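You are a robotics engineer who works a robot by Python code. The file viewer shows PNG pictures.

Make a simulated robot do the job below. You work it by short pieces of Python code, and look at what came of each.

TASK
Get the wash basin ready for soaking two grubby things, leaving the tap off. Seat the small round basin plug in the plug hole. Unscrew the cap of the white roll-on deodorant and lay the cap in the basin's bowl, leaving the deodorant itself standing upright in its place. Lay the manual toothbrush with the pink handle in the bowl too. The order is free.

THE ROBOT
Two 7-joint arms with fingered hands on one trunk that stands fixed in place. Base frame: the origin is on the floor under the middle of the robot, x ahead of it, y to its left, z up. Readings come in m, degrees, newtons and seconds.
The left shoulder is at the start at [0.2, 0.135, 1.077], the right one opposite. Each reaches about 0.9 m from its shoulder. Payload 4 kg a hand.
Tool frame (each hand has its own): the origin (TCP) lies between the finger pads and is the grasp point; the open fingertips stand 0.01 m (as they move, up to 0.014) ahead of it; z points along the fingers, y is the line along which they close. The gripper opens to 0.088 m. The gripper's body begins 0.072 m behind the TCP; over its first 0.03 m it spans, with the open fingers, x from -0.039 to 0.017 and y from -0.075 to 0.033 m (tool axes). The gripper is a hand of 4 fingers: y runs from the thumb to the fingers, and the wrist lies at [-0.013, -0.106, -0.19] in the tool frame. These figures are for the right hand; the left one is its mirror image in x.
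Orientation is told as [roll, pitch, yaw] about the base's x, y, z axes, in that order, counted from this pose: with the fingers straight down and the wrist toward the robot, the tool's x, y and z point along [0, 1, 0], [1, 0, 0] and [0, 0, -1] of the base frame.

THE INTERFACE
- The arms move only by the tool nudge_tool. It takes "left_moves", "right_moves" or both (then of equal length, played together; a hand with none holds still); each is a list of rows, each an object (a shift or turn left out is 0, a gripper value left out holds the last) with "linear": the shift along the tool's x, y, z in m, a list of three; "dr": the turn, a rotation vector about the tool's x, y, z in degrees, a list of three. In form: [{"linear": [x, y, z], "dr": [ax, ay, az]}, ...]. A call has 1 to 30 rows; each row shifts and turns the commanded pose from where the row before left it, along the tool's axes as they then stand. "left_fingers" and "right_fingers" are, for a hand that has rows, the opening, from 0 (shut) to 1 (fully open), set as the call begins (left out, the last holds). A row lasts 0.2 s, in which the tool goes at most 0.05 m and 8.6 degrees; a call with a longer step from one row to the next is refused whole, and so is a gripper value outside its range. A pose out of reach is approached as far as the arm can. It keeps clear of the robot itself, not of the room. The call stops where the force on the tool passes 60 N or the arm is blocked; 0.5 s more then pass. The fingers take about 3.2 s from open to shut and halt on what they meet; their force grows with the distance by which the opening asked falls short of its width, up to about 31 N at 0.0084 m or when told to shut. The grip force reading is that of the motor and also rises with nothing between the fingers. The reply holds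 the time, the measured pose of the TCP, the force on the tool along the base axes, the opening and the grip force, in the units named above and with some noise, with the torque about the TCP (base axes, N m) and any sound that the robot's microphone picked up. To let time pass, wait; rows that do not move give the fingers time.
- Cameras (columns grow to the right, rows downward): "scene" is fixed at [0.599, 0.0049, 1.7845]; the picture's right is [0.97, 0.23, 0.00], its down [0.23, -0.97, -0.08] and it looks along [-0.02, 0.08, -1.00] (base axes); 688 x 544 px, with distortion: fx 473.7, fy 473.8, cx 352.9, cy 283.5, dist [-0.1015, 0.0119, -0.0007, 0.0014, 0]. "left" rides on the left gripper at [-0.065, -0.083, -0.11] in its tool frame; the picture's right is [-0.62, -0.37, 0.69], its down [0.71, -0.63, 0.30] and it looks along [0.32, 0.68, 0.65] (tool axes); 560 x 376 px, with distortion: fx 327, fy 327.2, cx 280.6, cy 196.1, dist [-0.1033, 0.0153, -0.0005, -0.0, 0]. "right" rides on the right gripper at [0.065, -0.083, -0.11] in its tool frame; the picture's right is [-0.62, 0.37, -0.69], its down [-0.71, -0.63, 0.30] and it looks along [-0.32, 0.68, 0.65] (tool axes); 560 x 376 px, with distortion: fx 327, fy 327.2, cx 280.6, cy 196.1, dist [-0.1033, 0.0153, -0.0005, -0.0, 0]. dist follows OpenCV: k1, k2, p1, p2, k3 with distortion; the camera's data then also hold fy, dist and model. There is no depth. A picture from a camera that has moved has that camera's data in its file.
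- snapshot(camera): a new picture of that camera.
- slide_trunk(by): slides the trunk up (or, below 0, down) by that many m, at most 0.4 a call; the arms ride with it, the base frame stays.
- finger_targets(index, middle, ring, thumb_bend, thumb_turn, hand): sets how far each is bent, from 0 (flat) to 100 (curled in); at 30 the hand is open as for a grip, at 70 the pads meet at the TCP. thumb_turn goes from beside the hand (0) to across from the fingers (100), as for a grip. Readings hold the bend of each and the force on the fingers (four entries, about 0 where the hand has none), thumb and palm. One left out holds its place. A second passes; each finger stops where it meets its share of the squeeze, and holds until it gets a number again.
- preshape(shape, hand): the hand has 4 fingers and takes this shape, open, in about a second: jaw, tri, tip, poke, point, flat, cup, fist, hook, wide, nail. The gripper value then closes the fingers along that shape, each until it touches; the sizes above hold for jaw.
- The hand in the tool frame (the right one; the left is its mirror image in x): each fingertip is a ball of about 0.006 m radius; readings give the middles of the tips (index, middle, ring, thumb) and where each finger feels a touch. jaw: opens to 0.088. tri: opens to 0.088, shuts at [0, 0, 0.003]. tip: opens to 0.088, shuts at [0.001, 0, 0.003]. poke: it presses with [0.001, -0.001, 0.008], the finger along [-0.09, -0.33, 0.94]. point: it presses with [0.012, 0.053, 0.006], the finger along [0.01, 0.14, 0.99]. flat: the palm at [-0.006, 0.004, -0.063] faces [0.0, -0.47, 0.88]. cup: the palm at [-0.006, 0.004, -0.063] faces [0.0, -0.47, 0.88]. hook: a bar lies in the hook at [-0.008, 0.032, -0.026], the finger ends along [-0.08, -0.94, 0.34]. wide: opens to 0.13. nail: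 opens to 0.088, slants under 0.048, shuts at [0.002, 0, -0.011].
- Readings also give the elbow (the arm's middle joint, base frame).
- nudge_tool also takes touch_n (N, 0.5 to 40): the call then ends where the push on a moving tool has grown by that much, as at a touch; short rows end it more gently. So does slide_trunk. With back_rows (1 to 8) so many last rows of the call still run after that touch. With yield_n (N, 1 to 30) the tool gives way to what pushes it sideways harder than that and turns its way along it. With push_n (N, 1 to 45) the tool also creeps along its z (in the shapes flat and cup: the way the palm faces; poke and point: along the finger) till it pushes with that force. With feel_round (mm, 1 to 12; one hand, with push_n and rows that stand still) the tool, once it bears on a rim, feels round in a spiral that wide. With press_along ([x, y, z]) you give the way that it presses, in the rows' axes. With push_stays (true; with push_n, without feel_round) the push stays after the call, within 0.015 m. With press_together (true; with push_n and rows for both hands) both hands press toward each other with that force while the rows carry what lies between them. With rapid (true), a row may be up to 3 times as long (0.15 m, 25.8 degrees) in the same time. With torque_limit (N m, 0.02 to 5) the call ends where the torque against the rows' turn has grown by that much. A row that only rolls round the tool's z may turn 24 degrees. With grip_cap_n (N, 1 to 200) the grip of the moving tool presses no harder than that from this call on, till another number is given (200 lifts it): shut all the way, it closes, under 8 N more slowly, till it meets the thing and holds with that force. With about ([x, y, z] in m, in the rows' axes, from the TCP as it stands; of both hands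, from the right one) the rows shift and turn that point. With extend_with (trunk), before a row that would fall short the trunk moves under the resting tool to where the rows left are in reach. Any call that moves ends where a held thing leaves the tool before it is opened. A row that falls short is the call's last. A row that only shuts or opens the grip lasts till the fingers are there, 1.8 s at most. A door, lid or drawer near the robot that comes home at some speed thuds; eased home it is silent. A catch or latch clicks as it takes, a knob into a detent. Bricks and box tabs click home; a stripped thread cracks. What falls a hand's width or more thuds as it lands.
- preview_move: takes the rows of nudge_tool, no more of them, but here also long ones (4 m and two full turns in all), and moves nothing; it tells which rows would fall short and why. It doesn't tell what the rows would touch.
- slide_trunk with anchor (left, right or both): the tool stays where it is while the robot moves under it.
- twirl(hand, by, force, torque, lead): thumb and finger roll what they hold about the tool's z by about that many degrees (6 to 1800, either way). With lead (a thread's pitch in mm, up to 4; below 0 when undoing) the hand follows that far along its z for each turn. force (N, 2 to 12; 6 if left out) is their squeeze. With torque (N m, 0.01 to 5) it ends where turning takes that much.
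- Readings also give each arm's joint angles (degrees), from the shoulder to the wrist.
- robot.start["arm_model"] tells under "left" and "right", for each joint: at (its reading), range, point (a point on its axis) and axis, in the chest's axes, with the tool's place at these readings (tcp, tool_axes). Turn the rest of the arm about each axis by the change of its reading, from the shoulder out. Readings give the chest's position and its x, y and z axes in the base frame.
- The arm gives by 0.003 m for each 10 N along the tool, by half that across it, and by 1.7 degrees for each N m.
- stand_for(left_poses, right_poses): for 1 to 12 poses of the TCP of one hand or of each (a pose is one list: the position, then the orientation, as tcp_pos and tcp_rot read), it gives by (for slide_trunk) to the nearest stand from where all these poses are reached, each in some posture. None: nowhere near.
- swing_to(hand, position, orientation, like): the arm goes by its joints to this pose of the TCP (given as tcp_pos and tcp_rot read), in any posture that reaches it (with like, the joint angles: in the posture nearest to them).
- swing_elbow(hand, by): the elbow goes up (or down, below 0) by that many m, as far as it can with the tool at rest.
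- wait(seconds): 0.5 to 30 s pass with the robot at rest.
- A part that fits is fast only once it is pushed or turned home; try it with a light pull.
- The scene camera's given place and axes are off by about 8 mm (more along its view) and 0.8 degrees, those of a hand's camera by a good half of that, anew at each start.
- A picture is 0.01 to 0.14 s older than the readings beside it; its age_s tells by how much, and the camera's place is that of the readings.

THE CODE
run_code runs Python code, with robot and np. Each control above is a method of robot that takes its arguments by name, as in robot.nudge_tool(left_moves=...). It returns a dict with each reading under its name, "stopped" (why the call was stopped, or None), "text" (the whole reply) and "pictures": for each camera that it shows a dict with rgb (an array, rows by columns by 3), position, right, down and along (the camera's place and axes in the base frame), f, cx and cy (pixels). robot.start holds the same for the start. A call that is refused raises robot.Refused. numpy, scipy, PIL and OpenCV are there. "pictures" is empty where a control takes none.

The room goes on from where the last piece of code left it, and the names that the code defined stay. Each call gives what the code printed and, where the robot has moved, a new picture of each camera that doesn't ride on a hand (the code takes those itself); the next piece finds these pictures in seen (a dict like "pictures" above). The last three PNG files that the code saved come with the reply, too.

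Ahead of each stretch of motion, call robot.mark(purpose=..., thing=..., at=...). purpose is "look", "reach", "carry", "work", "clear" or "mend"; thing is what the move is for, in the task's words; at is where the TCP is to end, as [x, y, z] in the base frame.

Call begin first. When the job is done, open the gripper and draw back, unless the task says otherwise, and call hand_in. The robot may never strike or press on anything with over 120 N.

Request:
begin()

```text
The code runs in /workdir/runs/start0.
clock: 0.0
left_tcp_pos: [0.5641, 0.3207, 1.2026]
left_tcp_rot: [0.1, 0.1, 0.0]
left_contact_force: [0.5, -0.3, 0.1]
left_ft_torque: [0.05, -0.01, 0.03]
left_width: 0.0876
left_grip_force: 0.1
left_shape: jaw
left_bend: [30.0, 30.0, 30.0, 30.0, 97.0]
left_finger forces: [0.0, 0.0, 0.0, 0.0, 0.1, 0.0]
left_fingertips: [[-0.0049, 0.0495, 0.0016], [0.0095, 0.0498, 0.0026], [0.0232, 0.0489, 0.0005], [0.0003, -0.0502, 0.0011]]
left_joint angles: [29.7, -5.0, -7.4, 109.7, 28.4, 48.0, -51.4]
left_elbow: [0.2029, 0.1422, 1.4371]
right_tcp_pos: [0.5587, -0.2047, 1.1998]
right_tcp_rot: [0.0, 0.2, 0.0]
right_contact_force: [-1.3, -1.0, 0.0]
right_ft_torque: [0.0, 0.0, 0.01]
right_width: 0.0874
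right_grip_force: 0.0
right_shape: jaw
right_bend: [30.0, 30.0, 30.0, 30.0, 97.0]
right_finger forces: [0.0, 0.0, 0.0, 0.0, 0.0, 0.0]
right_fingertips: [[0.0049, 0.0485, 0.0021], [-0.0095, 0.05, 0.0027], [-0.0228, 0.0502, 0.0004], [-0.0002, -0.0499, 0.0004]]
right_joint angles: [9.0, -14.6, -7.1, 119.1, 12.5, 40.2, -23.4]
right_elbow: [0.1467, -0.1314, 1.4328]
trunk travel left (down, up): [-0.532, 0.238]
chest position: [0.2012, 0.0003, 1.0761]
chest axes: [[1.0, 0.0, -0.001], [0.0, 1.0, -0.0001], [0.001, 0.0001, 1.0]]
at 0 s; pictures: scene
```

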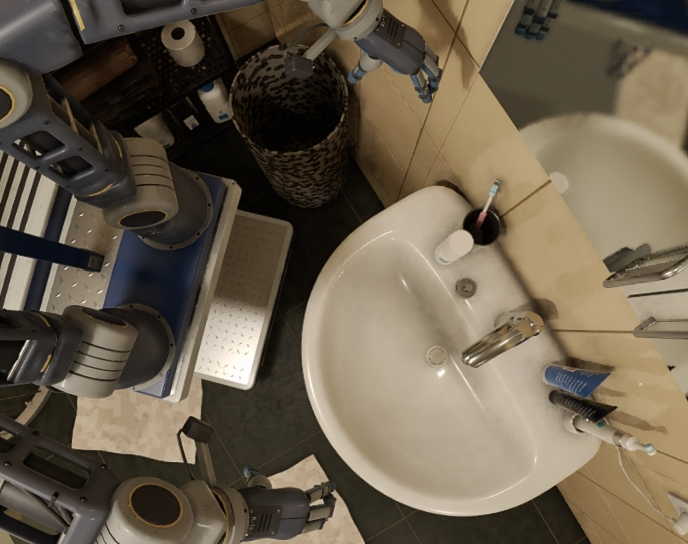

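```python
import cv2, json
from PIL import Image
print(robot.start.keys())
print(robot.start['arm_model'])
P={}
for c in ['scene','left','right']:
    r=robot.snapshot(camera=c)
    P[c]=r['pictures'][c]
    print({k:v for k,v in P[c].items() if k!='rgb'})
im=Image.fromarray(P['scene']['rgb'])
im.crop((400,160,580,400)).resize((900,1200),Image.BICUBIC).save('s.png')
Image.fromarray(P['left']['rgb']).resize((1120,752),Image.BICUBIC).save('l.png')
Image.fromarray(P['right']['rgb']).resize((1120,752),Image.BICUBIC).save('r.png')
```

```text
dict_keys(['stopped', 'text', 'clock', 'left_tcp_pos', 'left_tcp_rot', 'left_contact_force', 'left_ft_torque', 'left_width', 'left_grip_force', 'left_shape', 'left_bend', 'left_finger forces', 'left_fingertips', 'left_joint angles', 'left_elbow', 'right_tcp_pos', 'right_tcp_rot', 'right_contact_force', 'right_ft_torque', 'right_width', 'right_grip_force', 'right_shape', 'right_bend', 'right_finger forces', 'right_fingertips', 'right_joint angles', 'right_elbow', 'trunk travel left (down, up)', 'chest position', 'chest axes', 'pictures', 'arm_model'])
{'left': {'at': [29.68, -4.96, -7.42, 109.67, 28.42, 48.04, -51.35], 'range': [[-124.0, 124.0], [-84.0, 118.0], [-147.0, 147.0], [2.0, 147.0], [-164.0, 164.0], [-115.0, 115.0], [-172.0, 172.0]], 'point': [[-0.001, 0.1349, -0.1495], [-0.0011, 0.1349, 0.0005], [-0.0094, 0.1303, 0.1082], [0.0008, 0.1417, 0.3627], [0.0872, 0.2071, 0.3726], [0.2553, 0.3333, 0.3174], [0.2975, 0.3333, 0.2616]], 'axis': [[-0.001, -0.0001, 1.0], [-0.4952, 0.8688, -0.0005], [0.0762, 0.0429, -0.9962], [-0.6028, 0.7978, -0.0117], [-0.7735, -0.5808, 0.2537], [-0.6233, 0.6245, -0.4706], [-0.6026, 0.0, 0.798]], 'slides': [False, False, False, False, False, False, False], 'tcp': [0.3614, 0.3207, 0.1277], 'tool_axes': [[0.0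, 1.0, 0.0], [1.0, 0.0, 0.001], [0.001, 0.0, -1.0]]}, 'right': {'at': [9.0, -14.58, -7.05, 119.14, 12.45, 40.23, -23.37], 'range': [[-124.0, 124.0], [-84.0, 118.0], [-147.0, 147.0], [2.0, 147.0], [-164.0, 164.0], [-115.0, 115.0], [-172.0, 172.0]], 'point': [[-0.001, -0.1351, -0.1495], [-0.0011, -0.1351, 0.0005], [-0.0281, -0.1308, 0.1051], [-0.0567, -0.131, 0.3585], [0.0474, -0.1608, 0.3685], [0.2502, -0.2165, 0.3137], [0.2924, -0.2165, 0.2578]], 'axis': [[0.001, 0.0001, -1.0], [0.1564, 0.9877, 0.0002], [-0.2496, 0.0393, 0.9675], [0.2725, 0.9617, 0.0312], [0.9332, -0.2562, -0.252], [0.3166, 0.918, 0.239], [0.6025, 0.0, -0.7981]], 'slides': [False, False, False, False, False, False, False], 'tcp': [0.3563, -0.2039, 0.124], 'tool_axes': [[0.0, 1.0, 0.0], [1.0, 0.0, 0.0009], [0.0009, 0.0, -1.0]]}}
{'position': array([0.599 , 0.0049, 1.7845]), 'right': array([0.9725, 0.2329, 0.    ]), 'down': array([ 0.2321, -0.9693, -0.0815]), 'along': array([-0.019 ,  0.0793, -0.9967]), 'f': 473.7, 'cx': 352.9, 'cy': 283.5, 'fy': 473.8, 'dist': array([-0.1015,  0.0119, -0.0007,  0.0014,  0.    ]), 'model': 'radial', 'age_s': 0.03}
{'position': array([0.4818, 0.2541, 1.3119]), 'right': array([-0.3687, -0.6212, -0.6915]), 'down': array([-0.6306,  0.7137, -0.305 ]), 'along': array([ 0.683 ,  0.3236, -0.6549]), 'f': 327.0, 'cx': 280.6, 'cy': 196.1, 'fy': 327.2, 'dist': array([-0.1033,  0.0153, -0.0005, -0.    ,  0.    ]), 'model': 'radial', 'age_s': 0.045}
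{'position': array([ 0.4761, -0.1367,  1.31  ]), 'right': array([ 0.3683, -0.6199,  0.6928]), 'down': array([-0.6301, -0.7144, -0.3042]), 'along': array([ 0.6836, -0.3246, -0.6537]), 'f': 327.0, 'cx': 280.6, 'cy': 196.1, 'fy': 327.2, 'dist': array([-0.1033,  0.0153, -0.0005, -0.    ,  0.    ]), 'model': 'radial', 'age_s': 0.046}
at 0 s; pictures: s.png, l.png, r.png
```

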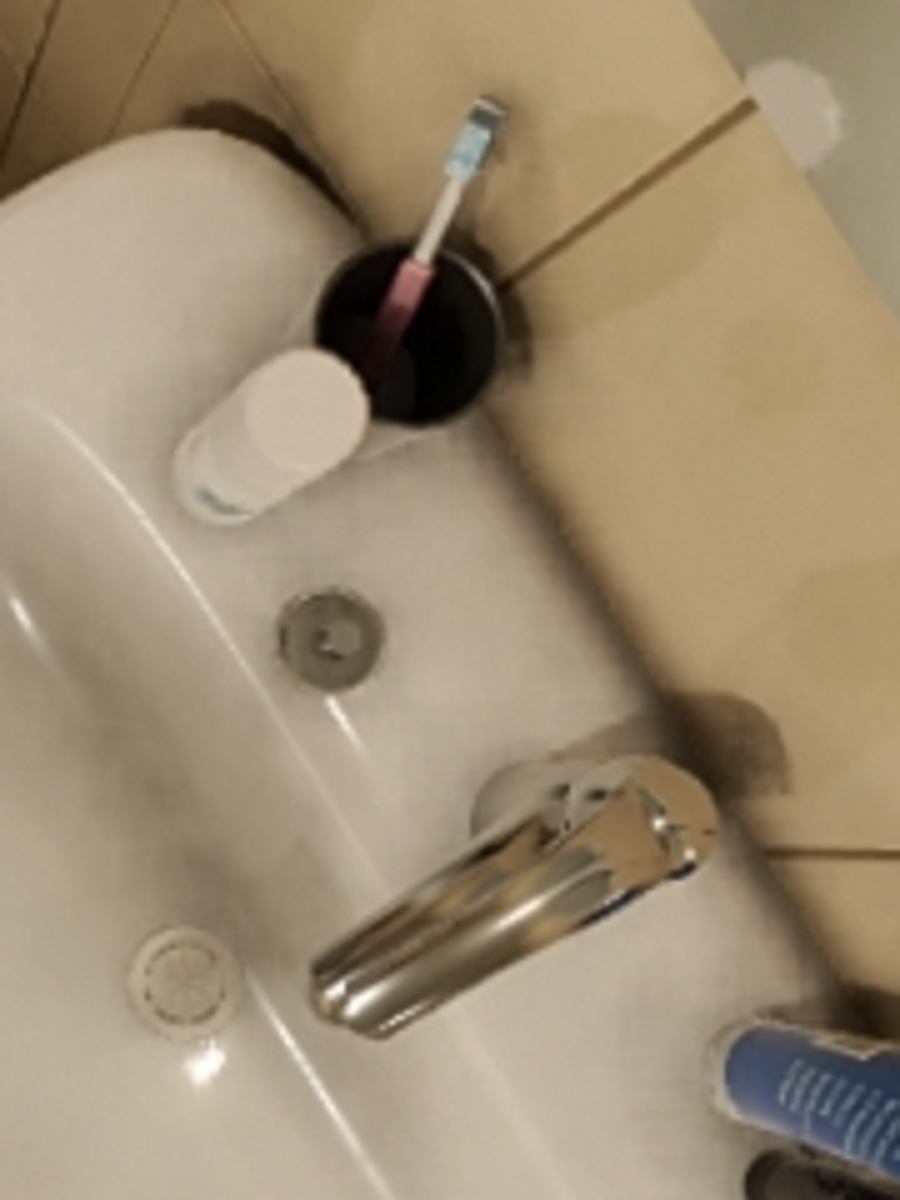

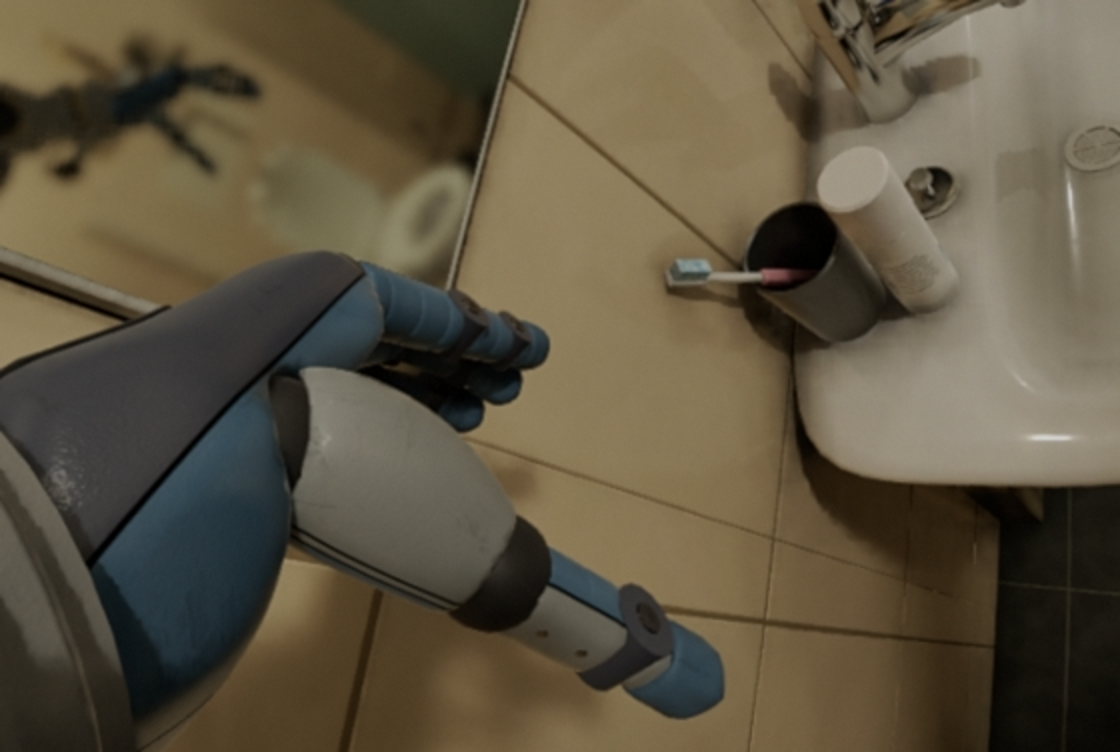

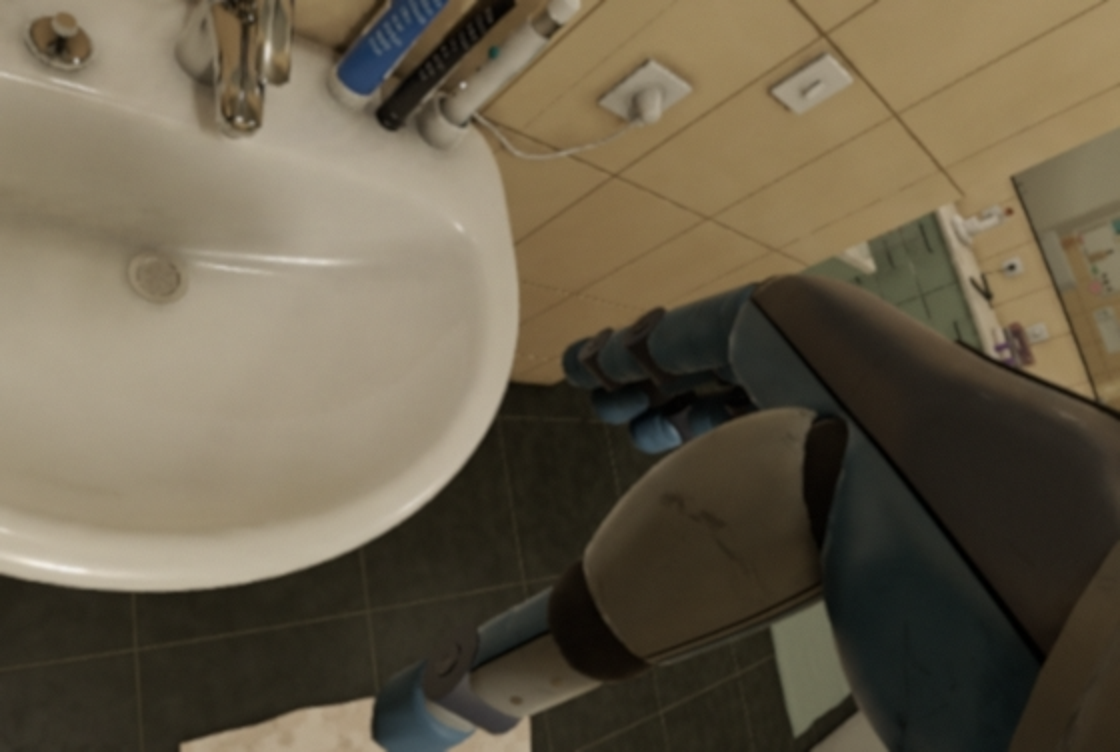

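```python
from scipy.spatial.transform import Rotation as Rot
from PIL import ImageDraw
def K(p): return np.array([[p['f'],0,p['cx']],[0,p['fy'],p['cy']],[0,0,1.]])
def Rc(p): return np.array([p['right'],p['down'],p['along']]).T
def ray(p,u,v):
    x=cv2.undistortPointsIter(np.array([[[u,v]]],float),K(p),np.array(p['dist']),None,None,(3,100,1e-9))[0,0]
    d=Rc(p)@np.array([x[0],x[1],1]); return np.array(p['position']),d/np.linalg.norm(d)
def proj(p,X):
    X=np.atleast_2d(np.array(X,float)); Xc=(X-p['position'])@Rc(p)
    return cv2.projectPoints(Xc,np.zeros(3),np.zeros(3),K(p),np.array(p['dist']))[0][:,0]
def tri(*obs):
    A=np.zeros((3,3));b=np.zeros(3);rs=[]
    for p,u,v in obs:
        o,d=ray(p,u,v);M=np.eye(3)-np.outer(d,d);A+=M;b+=M@o;rs.append((o,M))
    X=np.linalg.solve(A,b)
    return X.round(4),[round(np.linalg.norm(M@(X-o)),4) for o,M in rs]
def atz(p,u,v,z):
    o,d=ray(p,u,v); return (o+d*(z-o[2])/d[2]).round(4)
def crop(p,box,s,name,gain=1.0,pts=None,grid=10):
    x0,y0,x1,y1=box
    a=np.clip(p['rgb'].astype(float)*gain,0,255).astype(np.uint8)
    im=Image.fromarray(a).crop(box).resize(((x1-x0)*s,(y1-y0)*s),Image.BICUBIC)
    d=ImageDraw.Draw(im)
    for x in range((x0//grid+1)*grid,x1,grid):
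        X=(x-x0+.5)*s; d.line([(X,0),(X,6)],fill='red'); d.text((X+2,6),str(x),fill='red')
        for y in range((y0//grid+1)*grid,y1,grid):
            Y=(y-y0+.5)*s; d.point([(X,Y),(X+1,Y),(X,Y+1),(X+1,Y+1)],fill='red')
    for y in range((y0//grid+1)*grid,y1,grid):
        Y=(y-y0+.5)*s; d.line([(0,Y),(6,Y)],fill='red'); d.text((8,Y-4),str(y),fill='red')
    if pts is not None:
        for u,v in proj(p,pts):
            X=(u-x0+.5)*s;Y=(v-y0+.5)*s; d.ellipse([X-1.5,Y-1.5,X+1.5,Y+1.5],fill='lime')
    im.save(name)
def avgsnap(c,n=6):
    L=[robot.snapshot(camera=c)['pictures'][c] for i in range(n)]
    p=dict(L[-1]); p['rgb']=np.mean([l['rgb'].astype(float) for l in L],0).round().astype(np.uint8)
    for k in ['position','right','down','along']: p[k]=np.mean([l[k] for l in L],0)
    return p
P0={c:avgsnap(c) for c in ['scene','left','right']}
crop(P0['scene'],(410,170,530,310),8,'s.png')
crop(P0['left'],(320,50,560,190),5,'l.png',1.5)
crop(P0['right'],(0,0,170,170),6,'r.png',1.3)
```

```text
at 0 s; pictures: s.png, l.png, r.png
```

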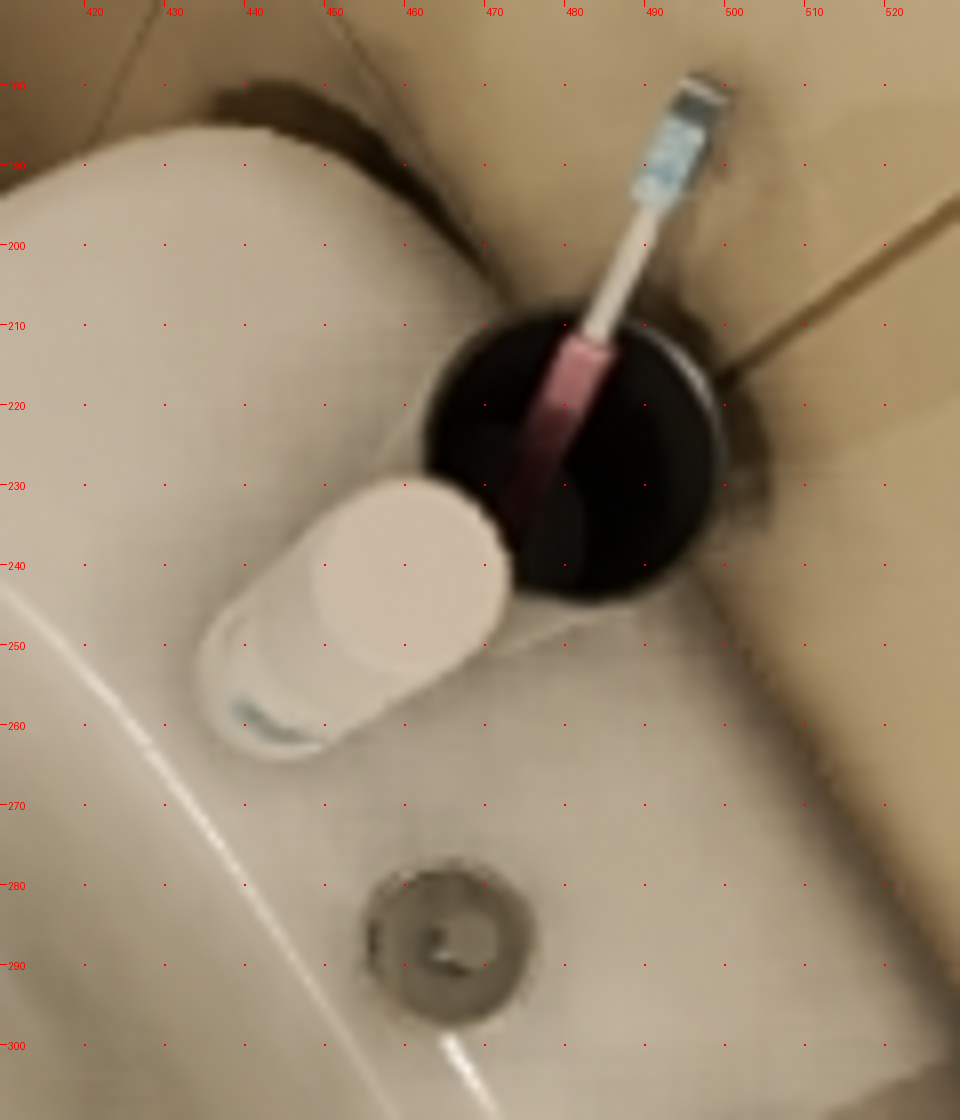

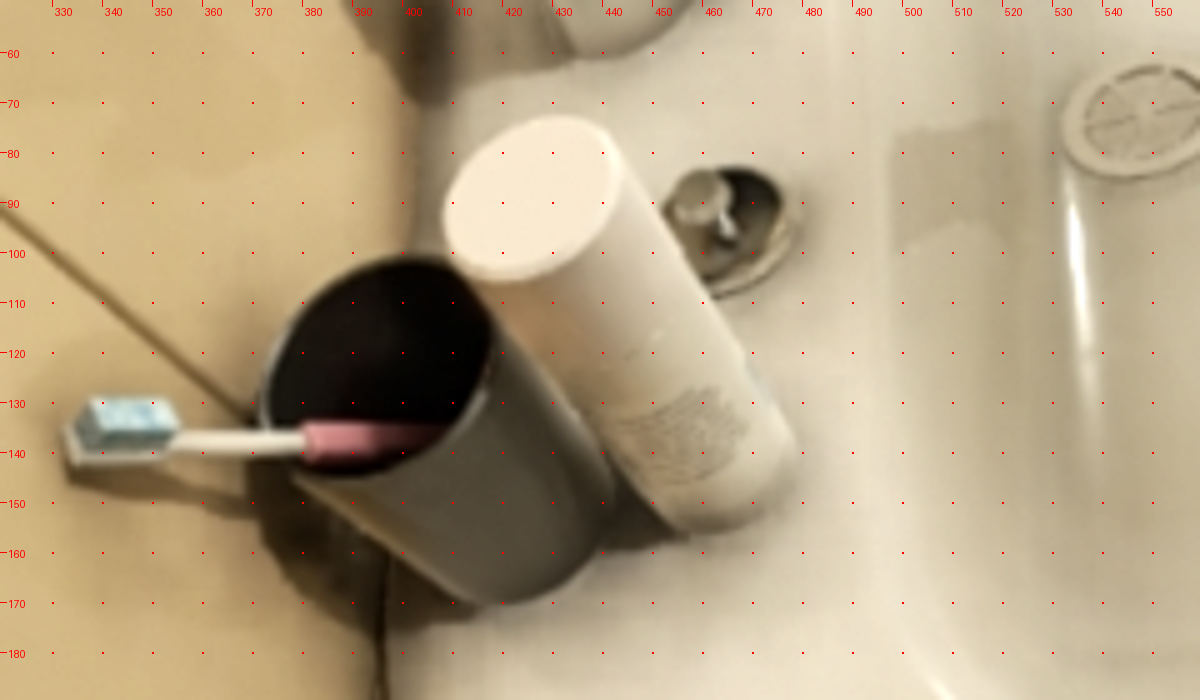

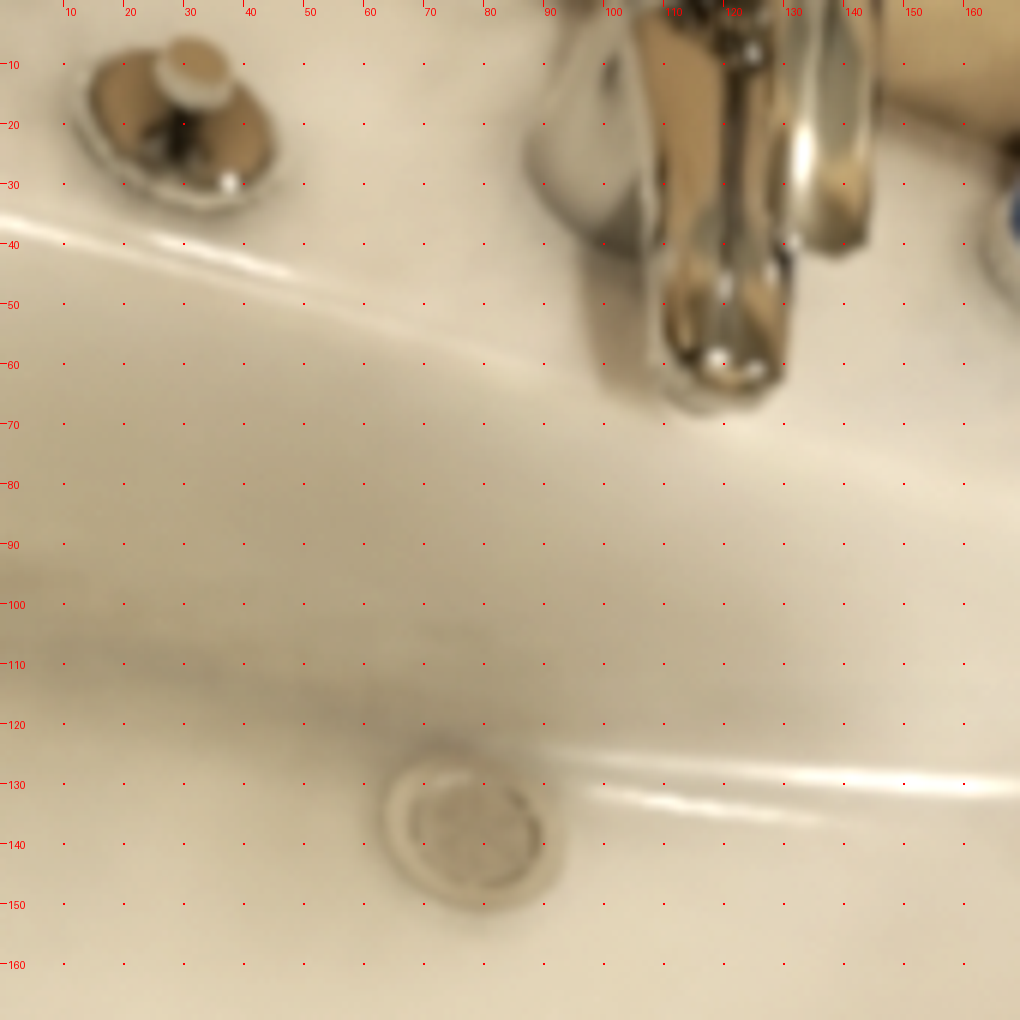

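```python
S,L,R=P0['scene'],P0['left'],P0['right']
print('knob top',tri((S,468,286.8),(L,459.3,88.2),(R,32,9.5)), tri((L,459.3,88.2),(R,32,9.5)))
print('plug disc',tri((S,465.8,287.3),(L,464,94.5),(R,29.3,19.5)),tri((L,464,94.5),(R,29.3,19.5)))
print('hole',tri((S,436.5,356),(L,548.3,73),(R,78.3,138.3)),tri((L,548.3,73),(R,78.3,138.3)))
print('cap top',tri((S,460.8,241.2),(L,425.6,89)))
print('brush pink top',tri((S,483.3,212.3),(L,380.5,137.5)))
print('brush head top',tri((S,497.5,180.3),(L,333.3,138)))
print('cup rim',tri((S,481,226.5),(L,395.5,122.7)))
crop(S,(410,290,570,390),7,'s.png')
crop(L,(370,0,560,110),6,'l.png',1.5)
crop(S,(280,150,688,544),3,'r.png',1.0,grid=20)
```

```text
knob top (array([0.7968, 0.1264, 0.8794]), [np.float64(0.0046), np.float64(0.0013), np.float64(0.0041)]) (array([0.7939, 0.1285, 0.8819]), [np.float64(0.0014), np.float64(0.0014)])
plug disc (array([0.7965, 0.1261, 0.8599]), [np.float64(0.0041), np.float64(0.0009), np.float64(0.0043)]) (array([0.7931, 0.1275, 0.863 ]), [np.float64(0.0018), np.float64(0.0018)])
hole (array([ 0.7992, -0.021 ,  0.713 ]), [np.float64(0.0044), np.float64(0.002), np.float64(0.0039)]) (array([ 0.7974, -0.0183,  0.7158]), [np.float64(0.0019), np.float64(0.0019)])
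cap top (array([0.745 , 0.1803, 0.9969]), [np.float64(0.0008), np.float64(0.0008)])
brush pink top (array([0.7826, 0.2531, 0.9519]), [np.float64(0.0022), np.float64(0.0022)])
brush head top (array([0.779 , 0.291 , 1.0229]), [np.float64(0.0019), np.float64(0.0019)])
cup rim (array([0.7841, 0.2263, 0.9488]), [np.float64(0.0011), np.float64(0.0011)])
at 0 s; pictures: s.png, l.png, r.png
```

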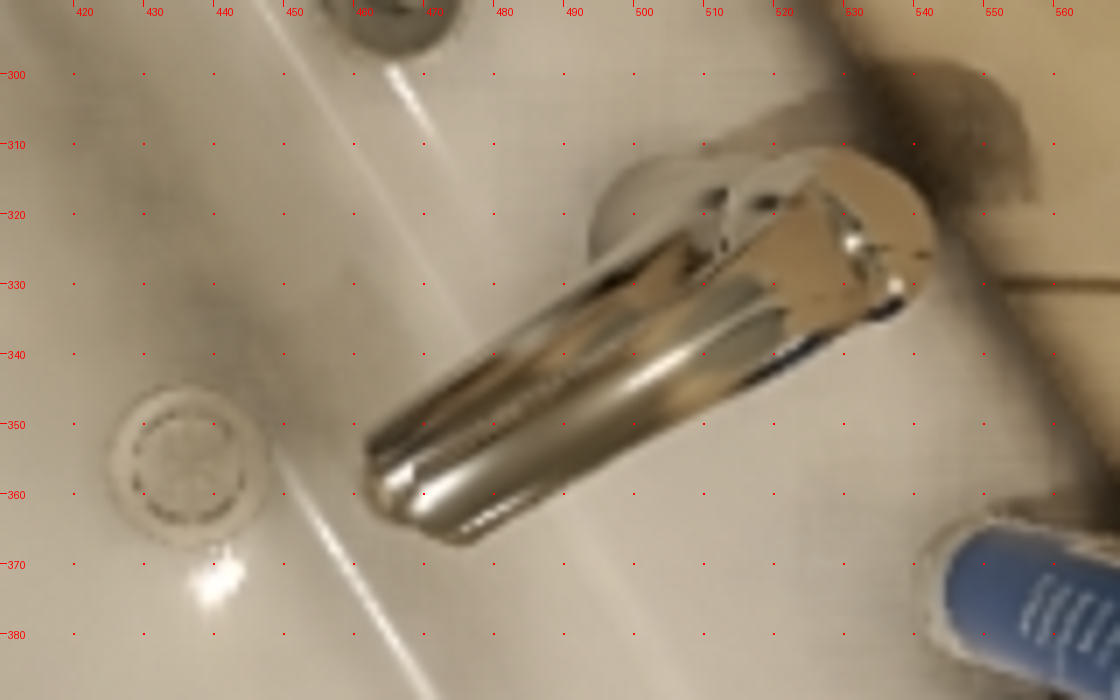

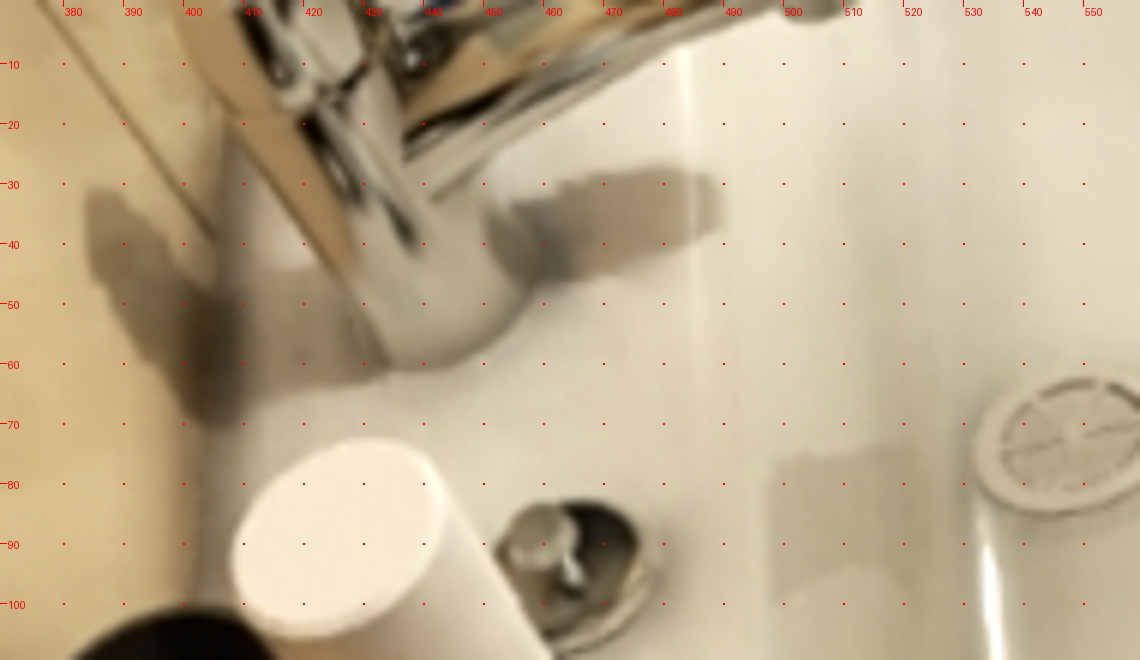

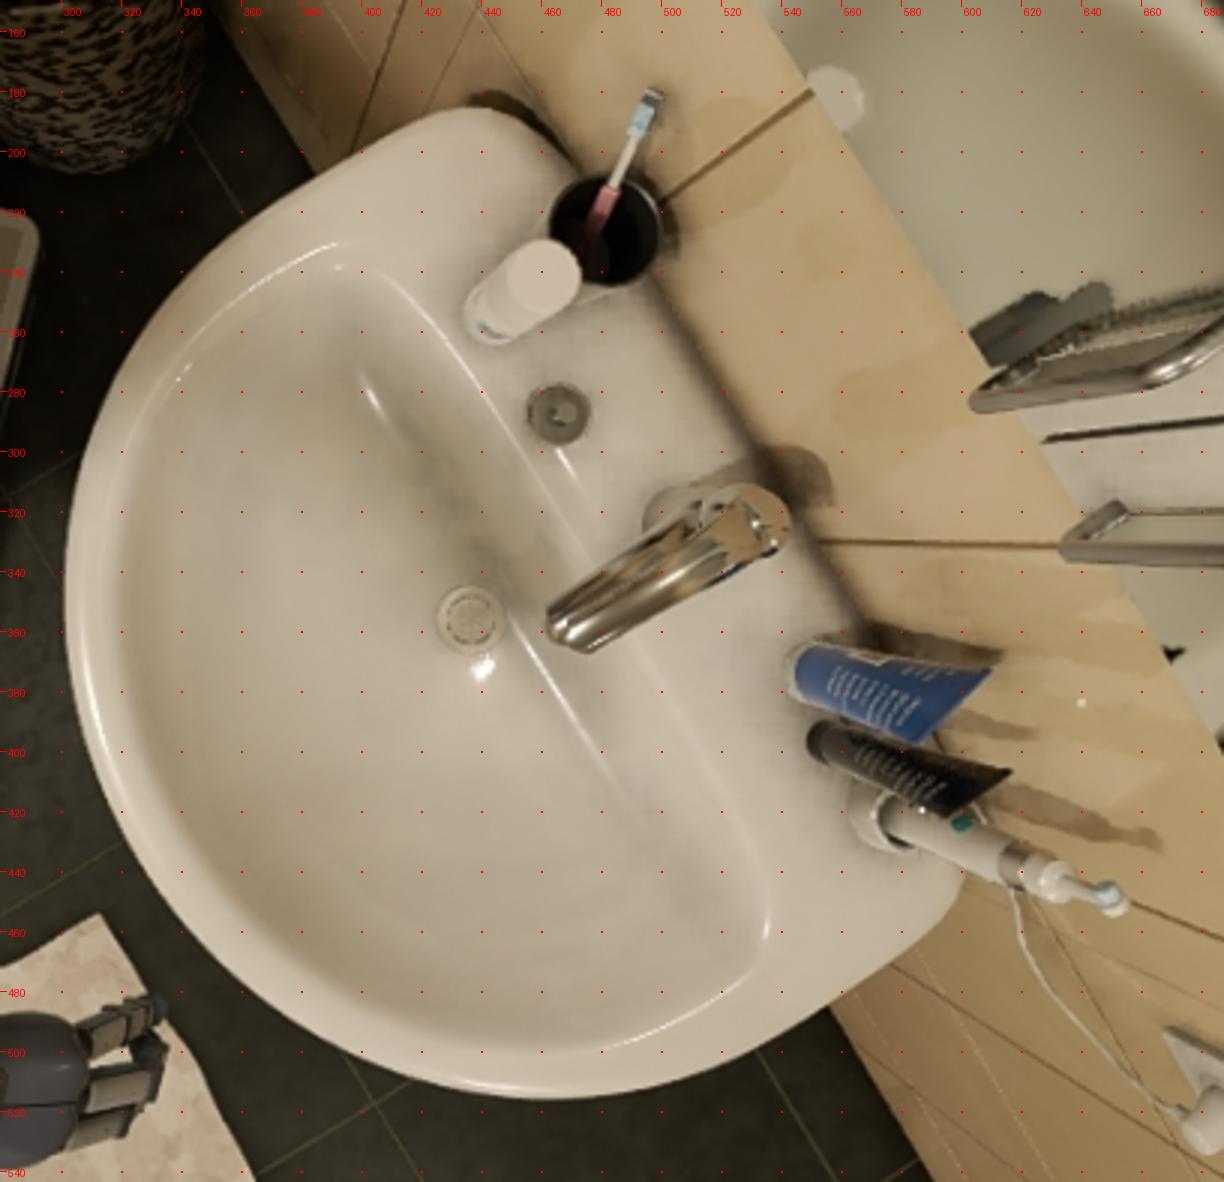

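```python
np.set_printoptions(precision=4,suppress=True,linewidth=160)
for z in [0.84,0.85,0.86,0.87]:
    print(z,'deo base',atz(S,445.5,253.3,z),atz(L,464,143,z),'wall',atz(S,497,243,z),atz(S,567,355,z),atz(L,398,180,z),atz(L,403,70,z),atz(R,150,17,z))
print('spout tip',tri((S,464,359),(R,120,63)))
print('lever tip',tri((S,473,364),(R,137,40)))
print('tap base',tri((S,506,324),(R,103,26),(L,444,46)))
print('mirror lower edge')
for z in [1.05,1.1,1.15,1.2]: print(z,atz(S,548,180,z),atz(S,632,320,z))
for u,v in [(302,340),(320,270),(360,222),(400,198),(435,186),(470,203),(390,232),(340,270),(318,340),(420,250),(450,288),(490,360),(535,450),(460,500),(380,480),(340,440)]:
    print((u,v),atz(S,u,v,0.853))
crop(L,(400,60,500,170),10,'l.png',1.4)
crop(R,(0,0,280,300),4,'r.png',1.3,grid=20)
crop(S,(0,0,688,544),2,'s.png',1.2,grid=50)
```

```text
0.84 deo base [0.7485 0.183  0.84  ] [0.7514 0.1801 0.84  ] wall [0.8466 0.2285 0.84  ] [1.0352 0.0396 0.84  ] [0.789  0.2869 0.84  ] [0.9481 0.1365 0.84  ] [1.0204 0.0746 0.84  ]
0.85 deo base [0.7469 0.1811 0.85  ] [0.7457 0.1817 0.85  ] wall [0.844  0.2262 0.85  ] [1.0306 0.0393 0.85  ] [0.7825 0.2862 0.85  ] [0.9383 0.139  0.85  ] [1.0088 0.0701 0.85  ]
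0.86 deo base [0.7453 0.1792 0.86  ] [0.74   0.1833 0.86  ] wall [0.8414 0.2238 0.86  ] [1.026  0.0389 0.86  ] [0.7759 0.2855 0.86  ] [0.9284 0.1415 0.86  ] [0.9973 0.0656 0.86  ]
0.87 deo base [0.7437 0.1773 0.87  ] [0.7342 0.1848 0.87  ] wall [0.8387 0.2214 0.87  ] [1.0213 0.0385 0.87  ] [0.7694 0.2848 0.87  ] [0.9185 0.144  0.87  ] [0.9857 0.0611 0.87  ]
spout tip (array([ 0.8075, -0.0107,  0.9295]), [np.float64(0.0029), np.float64(0.0029)])
lever tip (array([ 0.811 , -0.0132,  0.9811]), [np.float64(0.0042), np.float64(0.0042)])
tap base (array([0.8895, 0.075 , 0.8644]), [np.float64(0.0048), np.float64(0.0038), np.float64(0.0012)])
mirror lower edge
1.05 [0.8527 0.3001 1.05  ] [1.0331 0.1101 1.05  ]
1.1 [0.8355 0.28   1.1   ] [1.0035 0.103  1.1   ]
1.15 [0.8182 0.2599 1.15  ] [0.974  0.0958 1.15  ]
1.2 [0.8009 0.2398 1.2   ] [0.9444 0.0886 1.2   ]
(302, 340) [ 0.5101 -0.0523  0.853 ]
(320, 270) [0.5117 0.0899 0.853 ]
(360, 222) [0.5663 0.2021 0.853 ]
(400, 198) [0.6331 0.2687 0.853 ]
(435, 186) [0.6964 0.3097 0.853 ]
(470, 203) [0.773  0.2924 0.853 ]
(390, 232) [0.6292 0.1964 0.853 ]
(340, 270) [0.5502 0.0991 0.853 ]
(318, 340) [ 0.5406 -0.0449  0.853 ]
(420, 250) [0.6954 0.1751 0.853 ]
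(450, 288) [0.7701 0.115  0.853 ]
(490, 360) [ 0.8787 -0.0051  0.853 ]
(535, 450) [ 1.0065 -0.1578  0.853 ]
(460, 500) [ 0.8831 -0.285   0.853 ]
(380, 480) [ 0.7214 -0.2814  0.853 ]
(340, 440) [ 0.6278 -0.2236  0.853 ]
at 0 s; pictures: l.png, r.png, s.png
```

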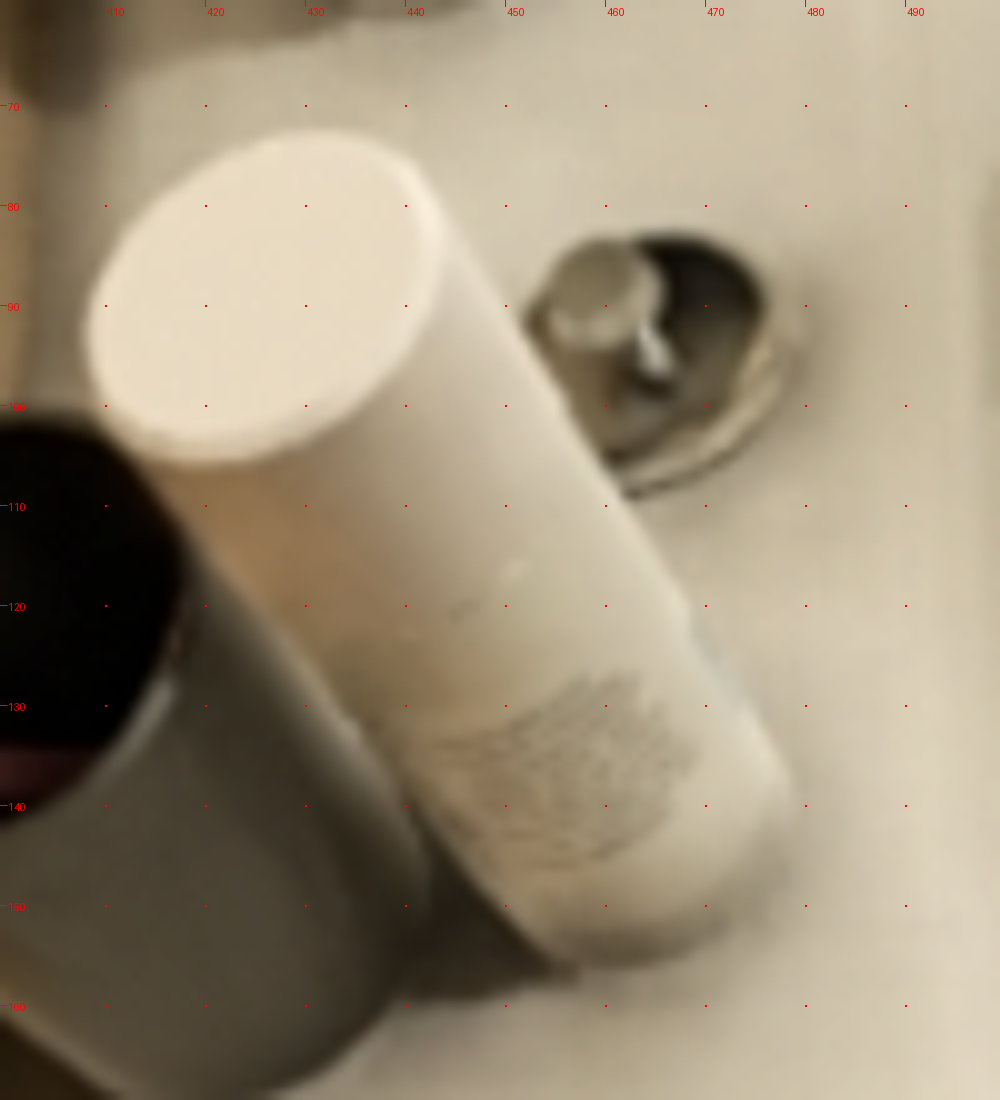

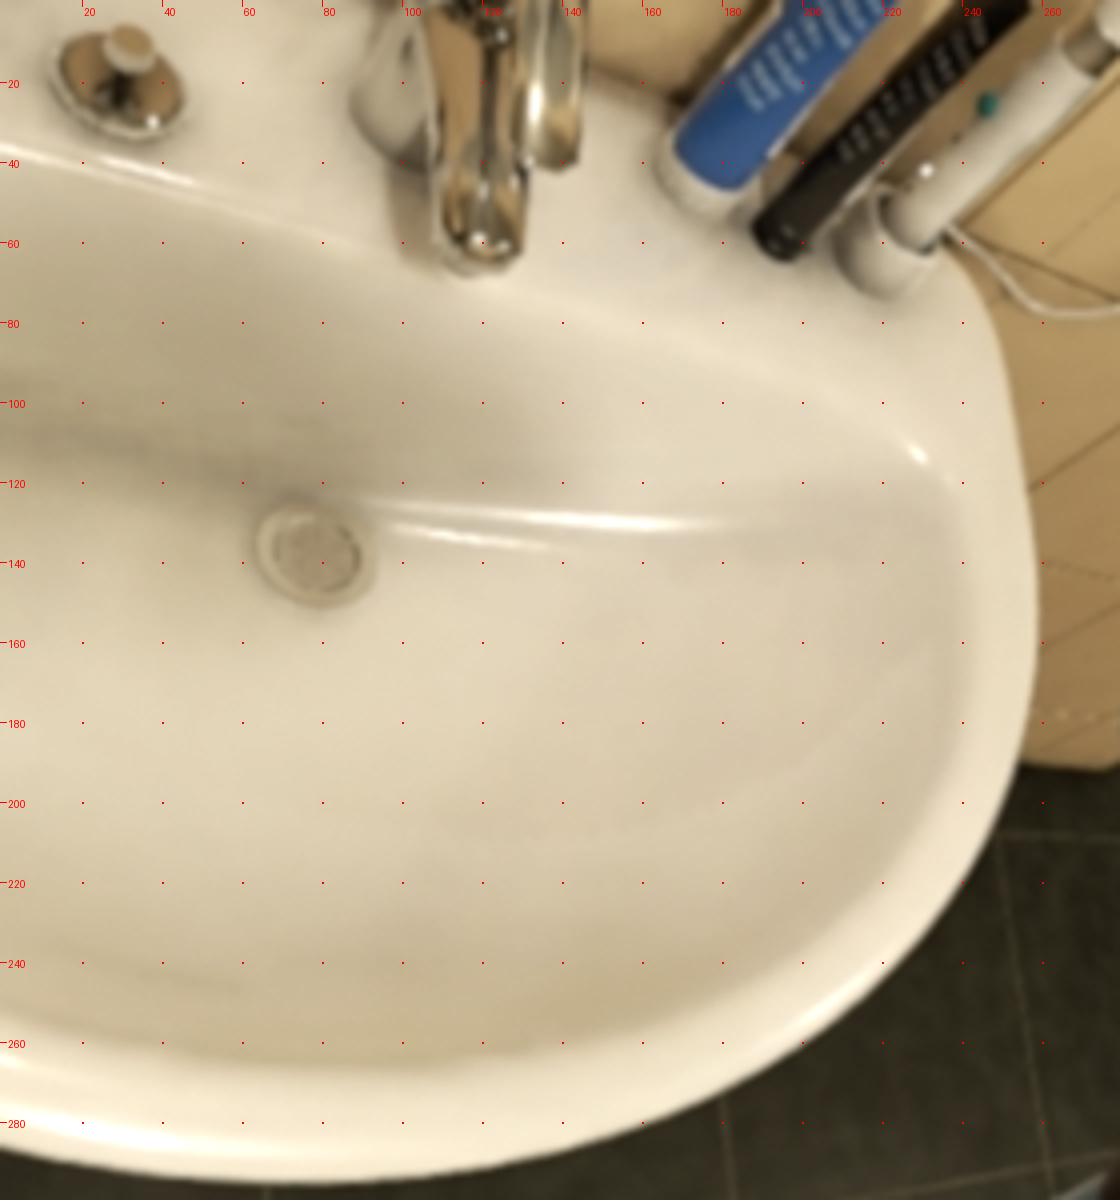

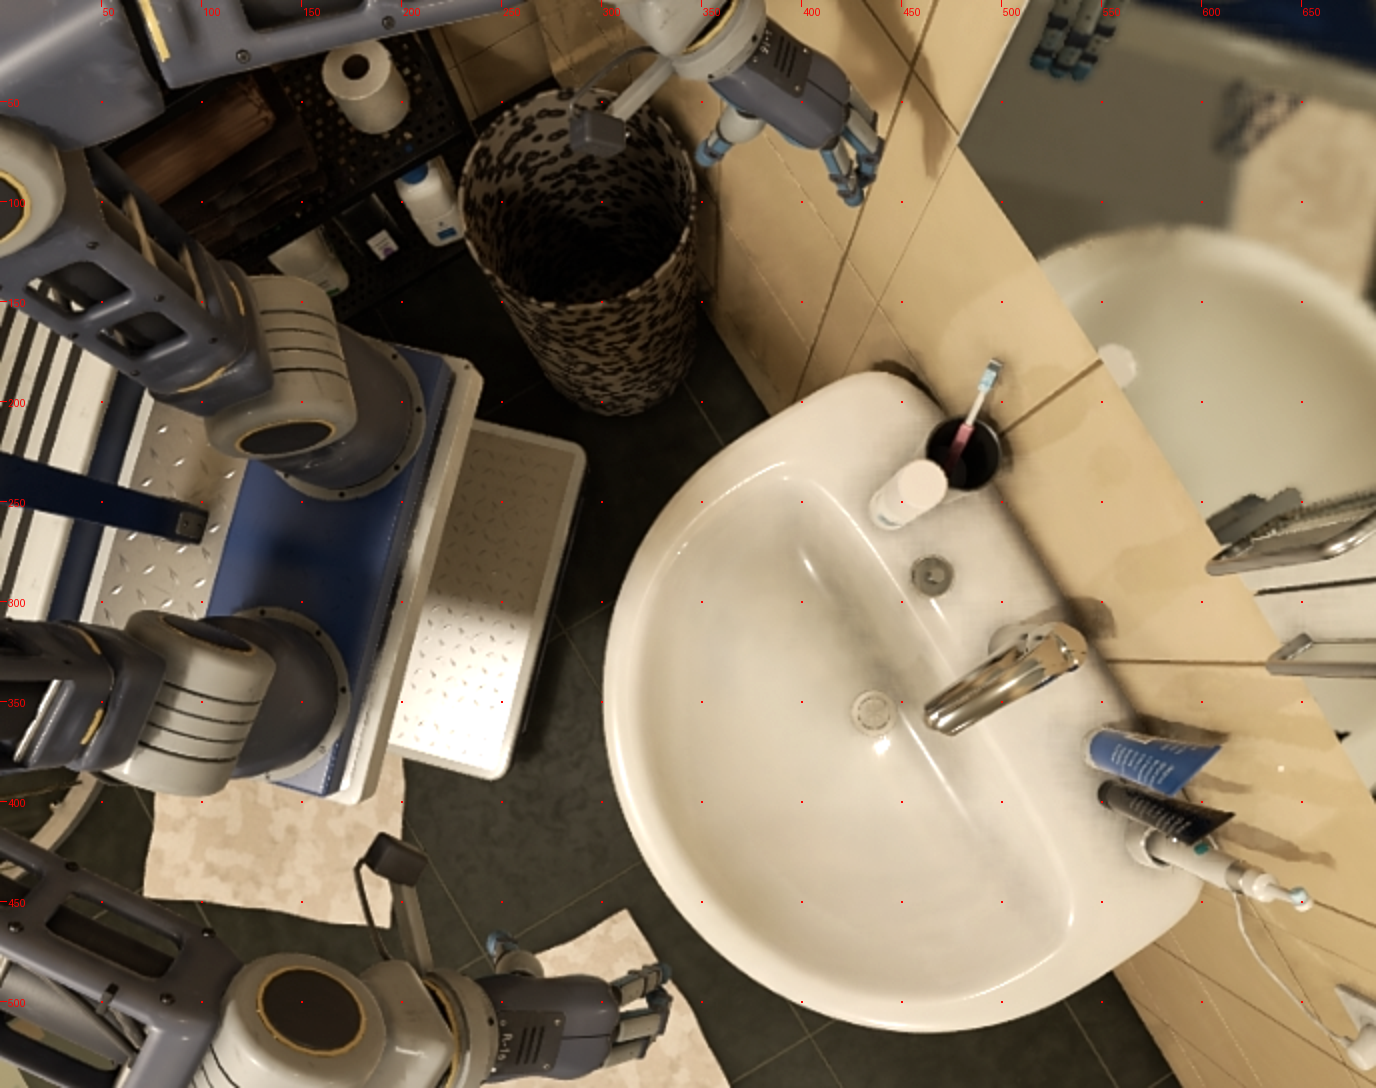

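```python
from scipy.interpolate import CubicSpline, PchipInterpolator
from scipy.spatial.transform import Slerp, RotationSpline
R0=np.array([[0,1,0],[1,0,0],[0,0,-1.]]).T
U=np.array([1,1,0])/2**.5; V=np.array([-1,1,0])/2**.5; Z=np.array([0,0,1.])
def uvz(u,v,z): return u*U+v*V+z*Z
def touv(p): p=np.array(p); return np.stack([p@U,p@V,p@Z],-1)
def RM(rpy): return Rot.from_euler('xyz',rpy,degrees=True).as_matrix()@R0
def RPY(M): return Rot.from_matrix(M@R0.T).as_euler('xyz',degrees=True)
last=dict(robot.start)
def meas(h): return np.array(last[h+'_tcp_pos']),RM(last[h+'_tcp_rot'])
cmd={h:meas(h) for h in ['left','right']}
def path(start,wps,vmax=0.035,wmax=7.0,n=None,ease=True):
    ps=np.array([start[0]]+[w[0] for w in wps]); Rs=Rot.from_matrix([start[1]]+[w[1] for w in wps])
    seg=[max(np.linalg.norm(ps[i+1]-ps[i])/vmax,np.degrees((Rs[i].inv()*Rs[i+1]).magnitude())/wmax,1e-3) for i in range(len(wps))]
    t=np.r_[0,np.cumsum(seg)]
    sp=PchipInterpolator(t,touv(ps)); rs=Slerp(t,Rs)
    if n is None: n=max(2,int(np.ceil(t[-1]*1.1+(1.3 if ease else 0))))
    w=np.ones(n)
    if ease and n>=4: w[0]=w[-1]=.4; w[1]=w[-2]=.8
    s=np.clip(np.cumsum(w)/w.sum()*t[-1],0,t[-1])
    return [(uvz(*sp(x)),rs(x).as_matrix()) for x in s]
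def rows(start,poses):
    p,M=start;out=[]
    for q,N in poses:
        out.append({'linear':[float(a) for a in M.T@(q-p)],'dr':[float(a) for a in Rot.from_matrix(M.T@N).as_rotvec(degrees=True)]}); p,M=q,N
    return out
def show(r,hs):
    print('t',r['clock'],'stopped:',r['stopped'])
    for h in hs:
        for k in ['tcp_pos','tcp_rot','contact_force','ft_torque','width','grip_force','bend','finger forces','fingertips','joint angles','elbow']: print(' ',h,k,r.get(h+'_'+k))
    for l in r['text'].split('\n'):
        if not any(l.startswith(h+'_'+k) for h in ['left','right'] for k in ['tcp_pos','tcp_rot','contact_force:','ft_torque','width','grip_force','bend','finger forces','fingertips','joint angles','elbow','shape']) and not l.startswith(('clock','chest axes')): print('  |',l)
def run(left=None,right=None,quiet=False,**kw):
    global last
    a={}
    if left: a['left_moves']=rows(cmd['left'],left)
    if right: a['right_moves']=rows(cmd['right'],right)
    r=robot.nudge_tool(**a,**kw); last=r
    hs=[]
    for h,ps in (('left',left),('right',right)):
        if ps:
            hs.append(h)
            cmd[h]=meas(h) if (r['stopped'] or 'push_n' in kw or 'yield_n' in kw) else ps[-1]
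            print(h,'meas-aim',(meas(h)[0]-ps[-1][0]).round(4))
    if not quiet: show(r,hs)
    return r
def prev(left=None,right=None):
    a={}
    if left: a['left_moves']=rows(cmd['left'],left)
    if right: a['right_moves']=rows(cmd['right'],right)
    r=robot.preview_move(**a); print(r['text']); return r
print('mirror edge',touv(tri((S,548,180),(L,256,37))[0]),tri((S,548,180),(L,256,37)))
PLUG=np.array([0.795,0.127,0.876]); HOLE=np.array([0.798,-0.019,0.715])
A=(np.array([0.68,0.03,1.06]),RM([0,0,40]))
B=(PLUG+[0,0,0.05]-0.01*U,RM([0,0,45]))
r=prev(right=[A,B,(PLUG,B[1]),(uvz(0.5,-0.5,0.92),B[1]),(HOLE+[0,0,0.02],B[1])])
print(r.keys())
```

```text
mirror edge [ 0.757  -0.3939  1.1651] (array([0.8138, 0.2568, 1.1651]), [np.float64(0.0027), np.float64(0.0027)])
every row is in reach
right fingertips at the last pose, as now bent (base frame): [[0.83, 0.02, 0.734], [0.84, 0.011, 0.733], [0.85, 0.001, 0.736], [0.763, -0.054, 0.735]]
dict_keys(['stopped', 'text', 'every row is in reach', 'right fingertips at the last pose, as now bent (base frame)', 'pictures'])
at 0 s; pictures: scene
```

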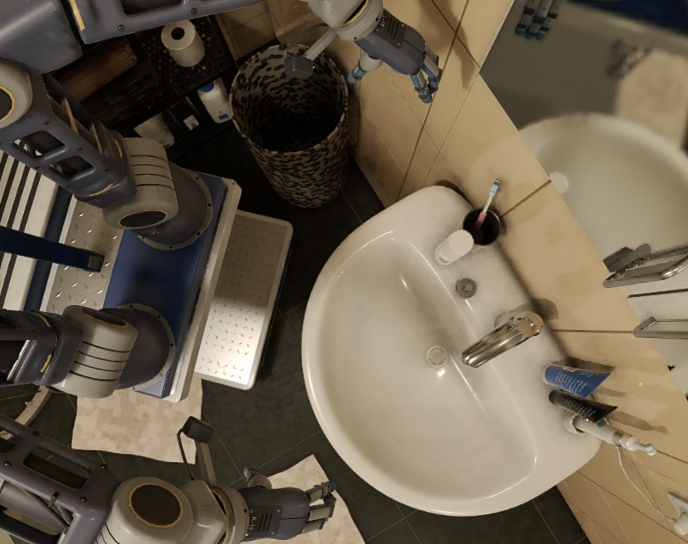

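```python
robot.mark(purpose='reach',thing='basin plug',at=[0.795,0.127,0.877])
A=(uvz(0.505,-0.472,1.01),RM([0,0,45]))
ps=path(cmd['right'],[A]); print(len(ps))
r=run(right=ps,right_fingers=0.45)
R1=avgsnap('right'); S1=avgsnap('scene'); L1=avgsnap('left')
crop(R1,(0,0,560,376),2,'r.png',1.3,grid=20)
crop(L1,(0,0,560,376),2,'l.png',1.3,grid=20)
```

```text
12
right meas-aim [-0.001   0.0032  0.0005]
t 3.4 stopped: None
  right tcp_pos [0.6898, 0.0265, 1.0105]
  right tcp_rot [-0.3, -0.2, 45.0]
  right contact_force [-0.3, 0.2, 0.2]
  right ft_torque [0.03, -0.02, -0.01]
  right width 0.0381
  right grip_force 0.1
  right bend [52.0, 52.0, 52.0, 53.0, 100.0]
  right finger forces [0.0, 0.0, 0.0, 0.0, 0.1, 0.0]
  right fingertips [[0.0053, 0.0243, 0.0017], [-0.0091, 0.0252, 0.0025], [-0.024, 0.0257, -0.0001], [0.0004, -0.0263, 0.0022]]
  right joint angles [-4.1, 22.6, 7.9, 111.3, 50.8, 21.8, -78.3]
  right elbow [0.3703, -0.1183, 1.3956]
  | right joints allow a turn about the tool's z of: [60.0, -170.0]
  | trunk travel left (down, up): [-0.532, 0.238]
  | chest position: [0.2015, 0.0004, 1.0761]
at 3 s; pictures: scene, r.png, l.png
```

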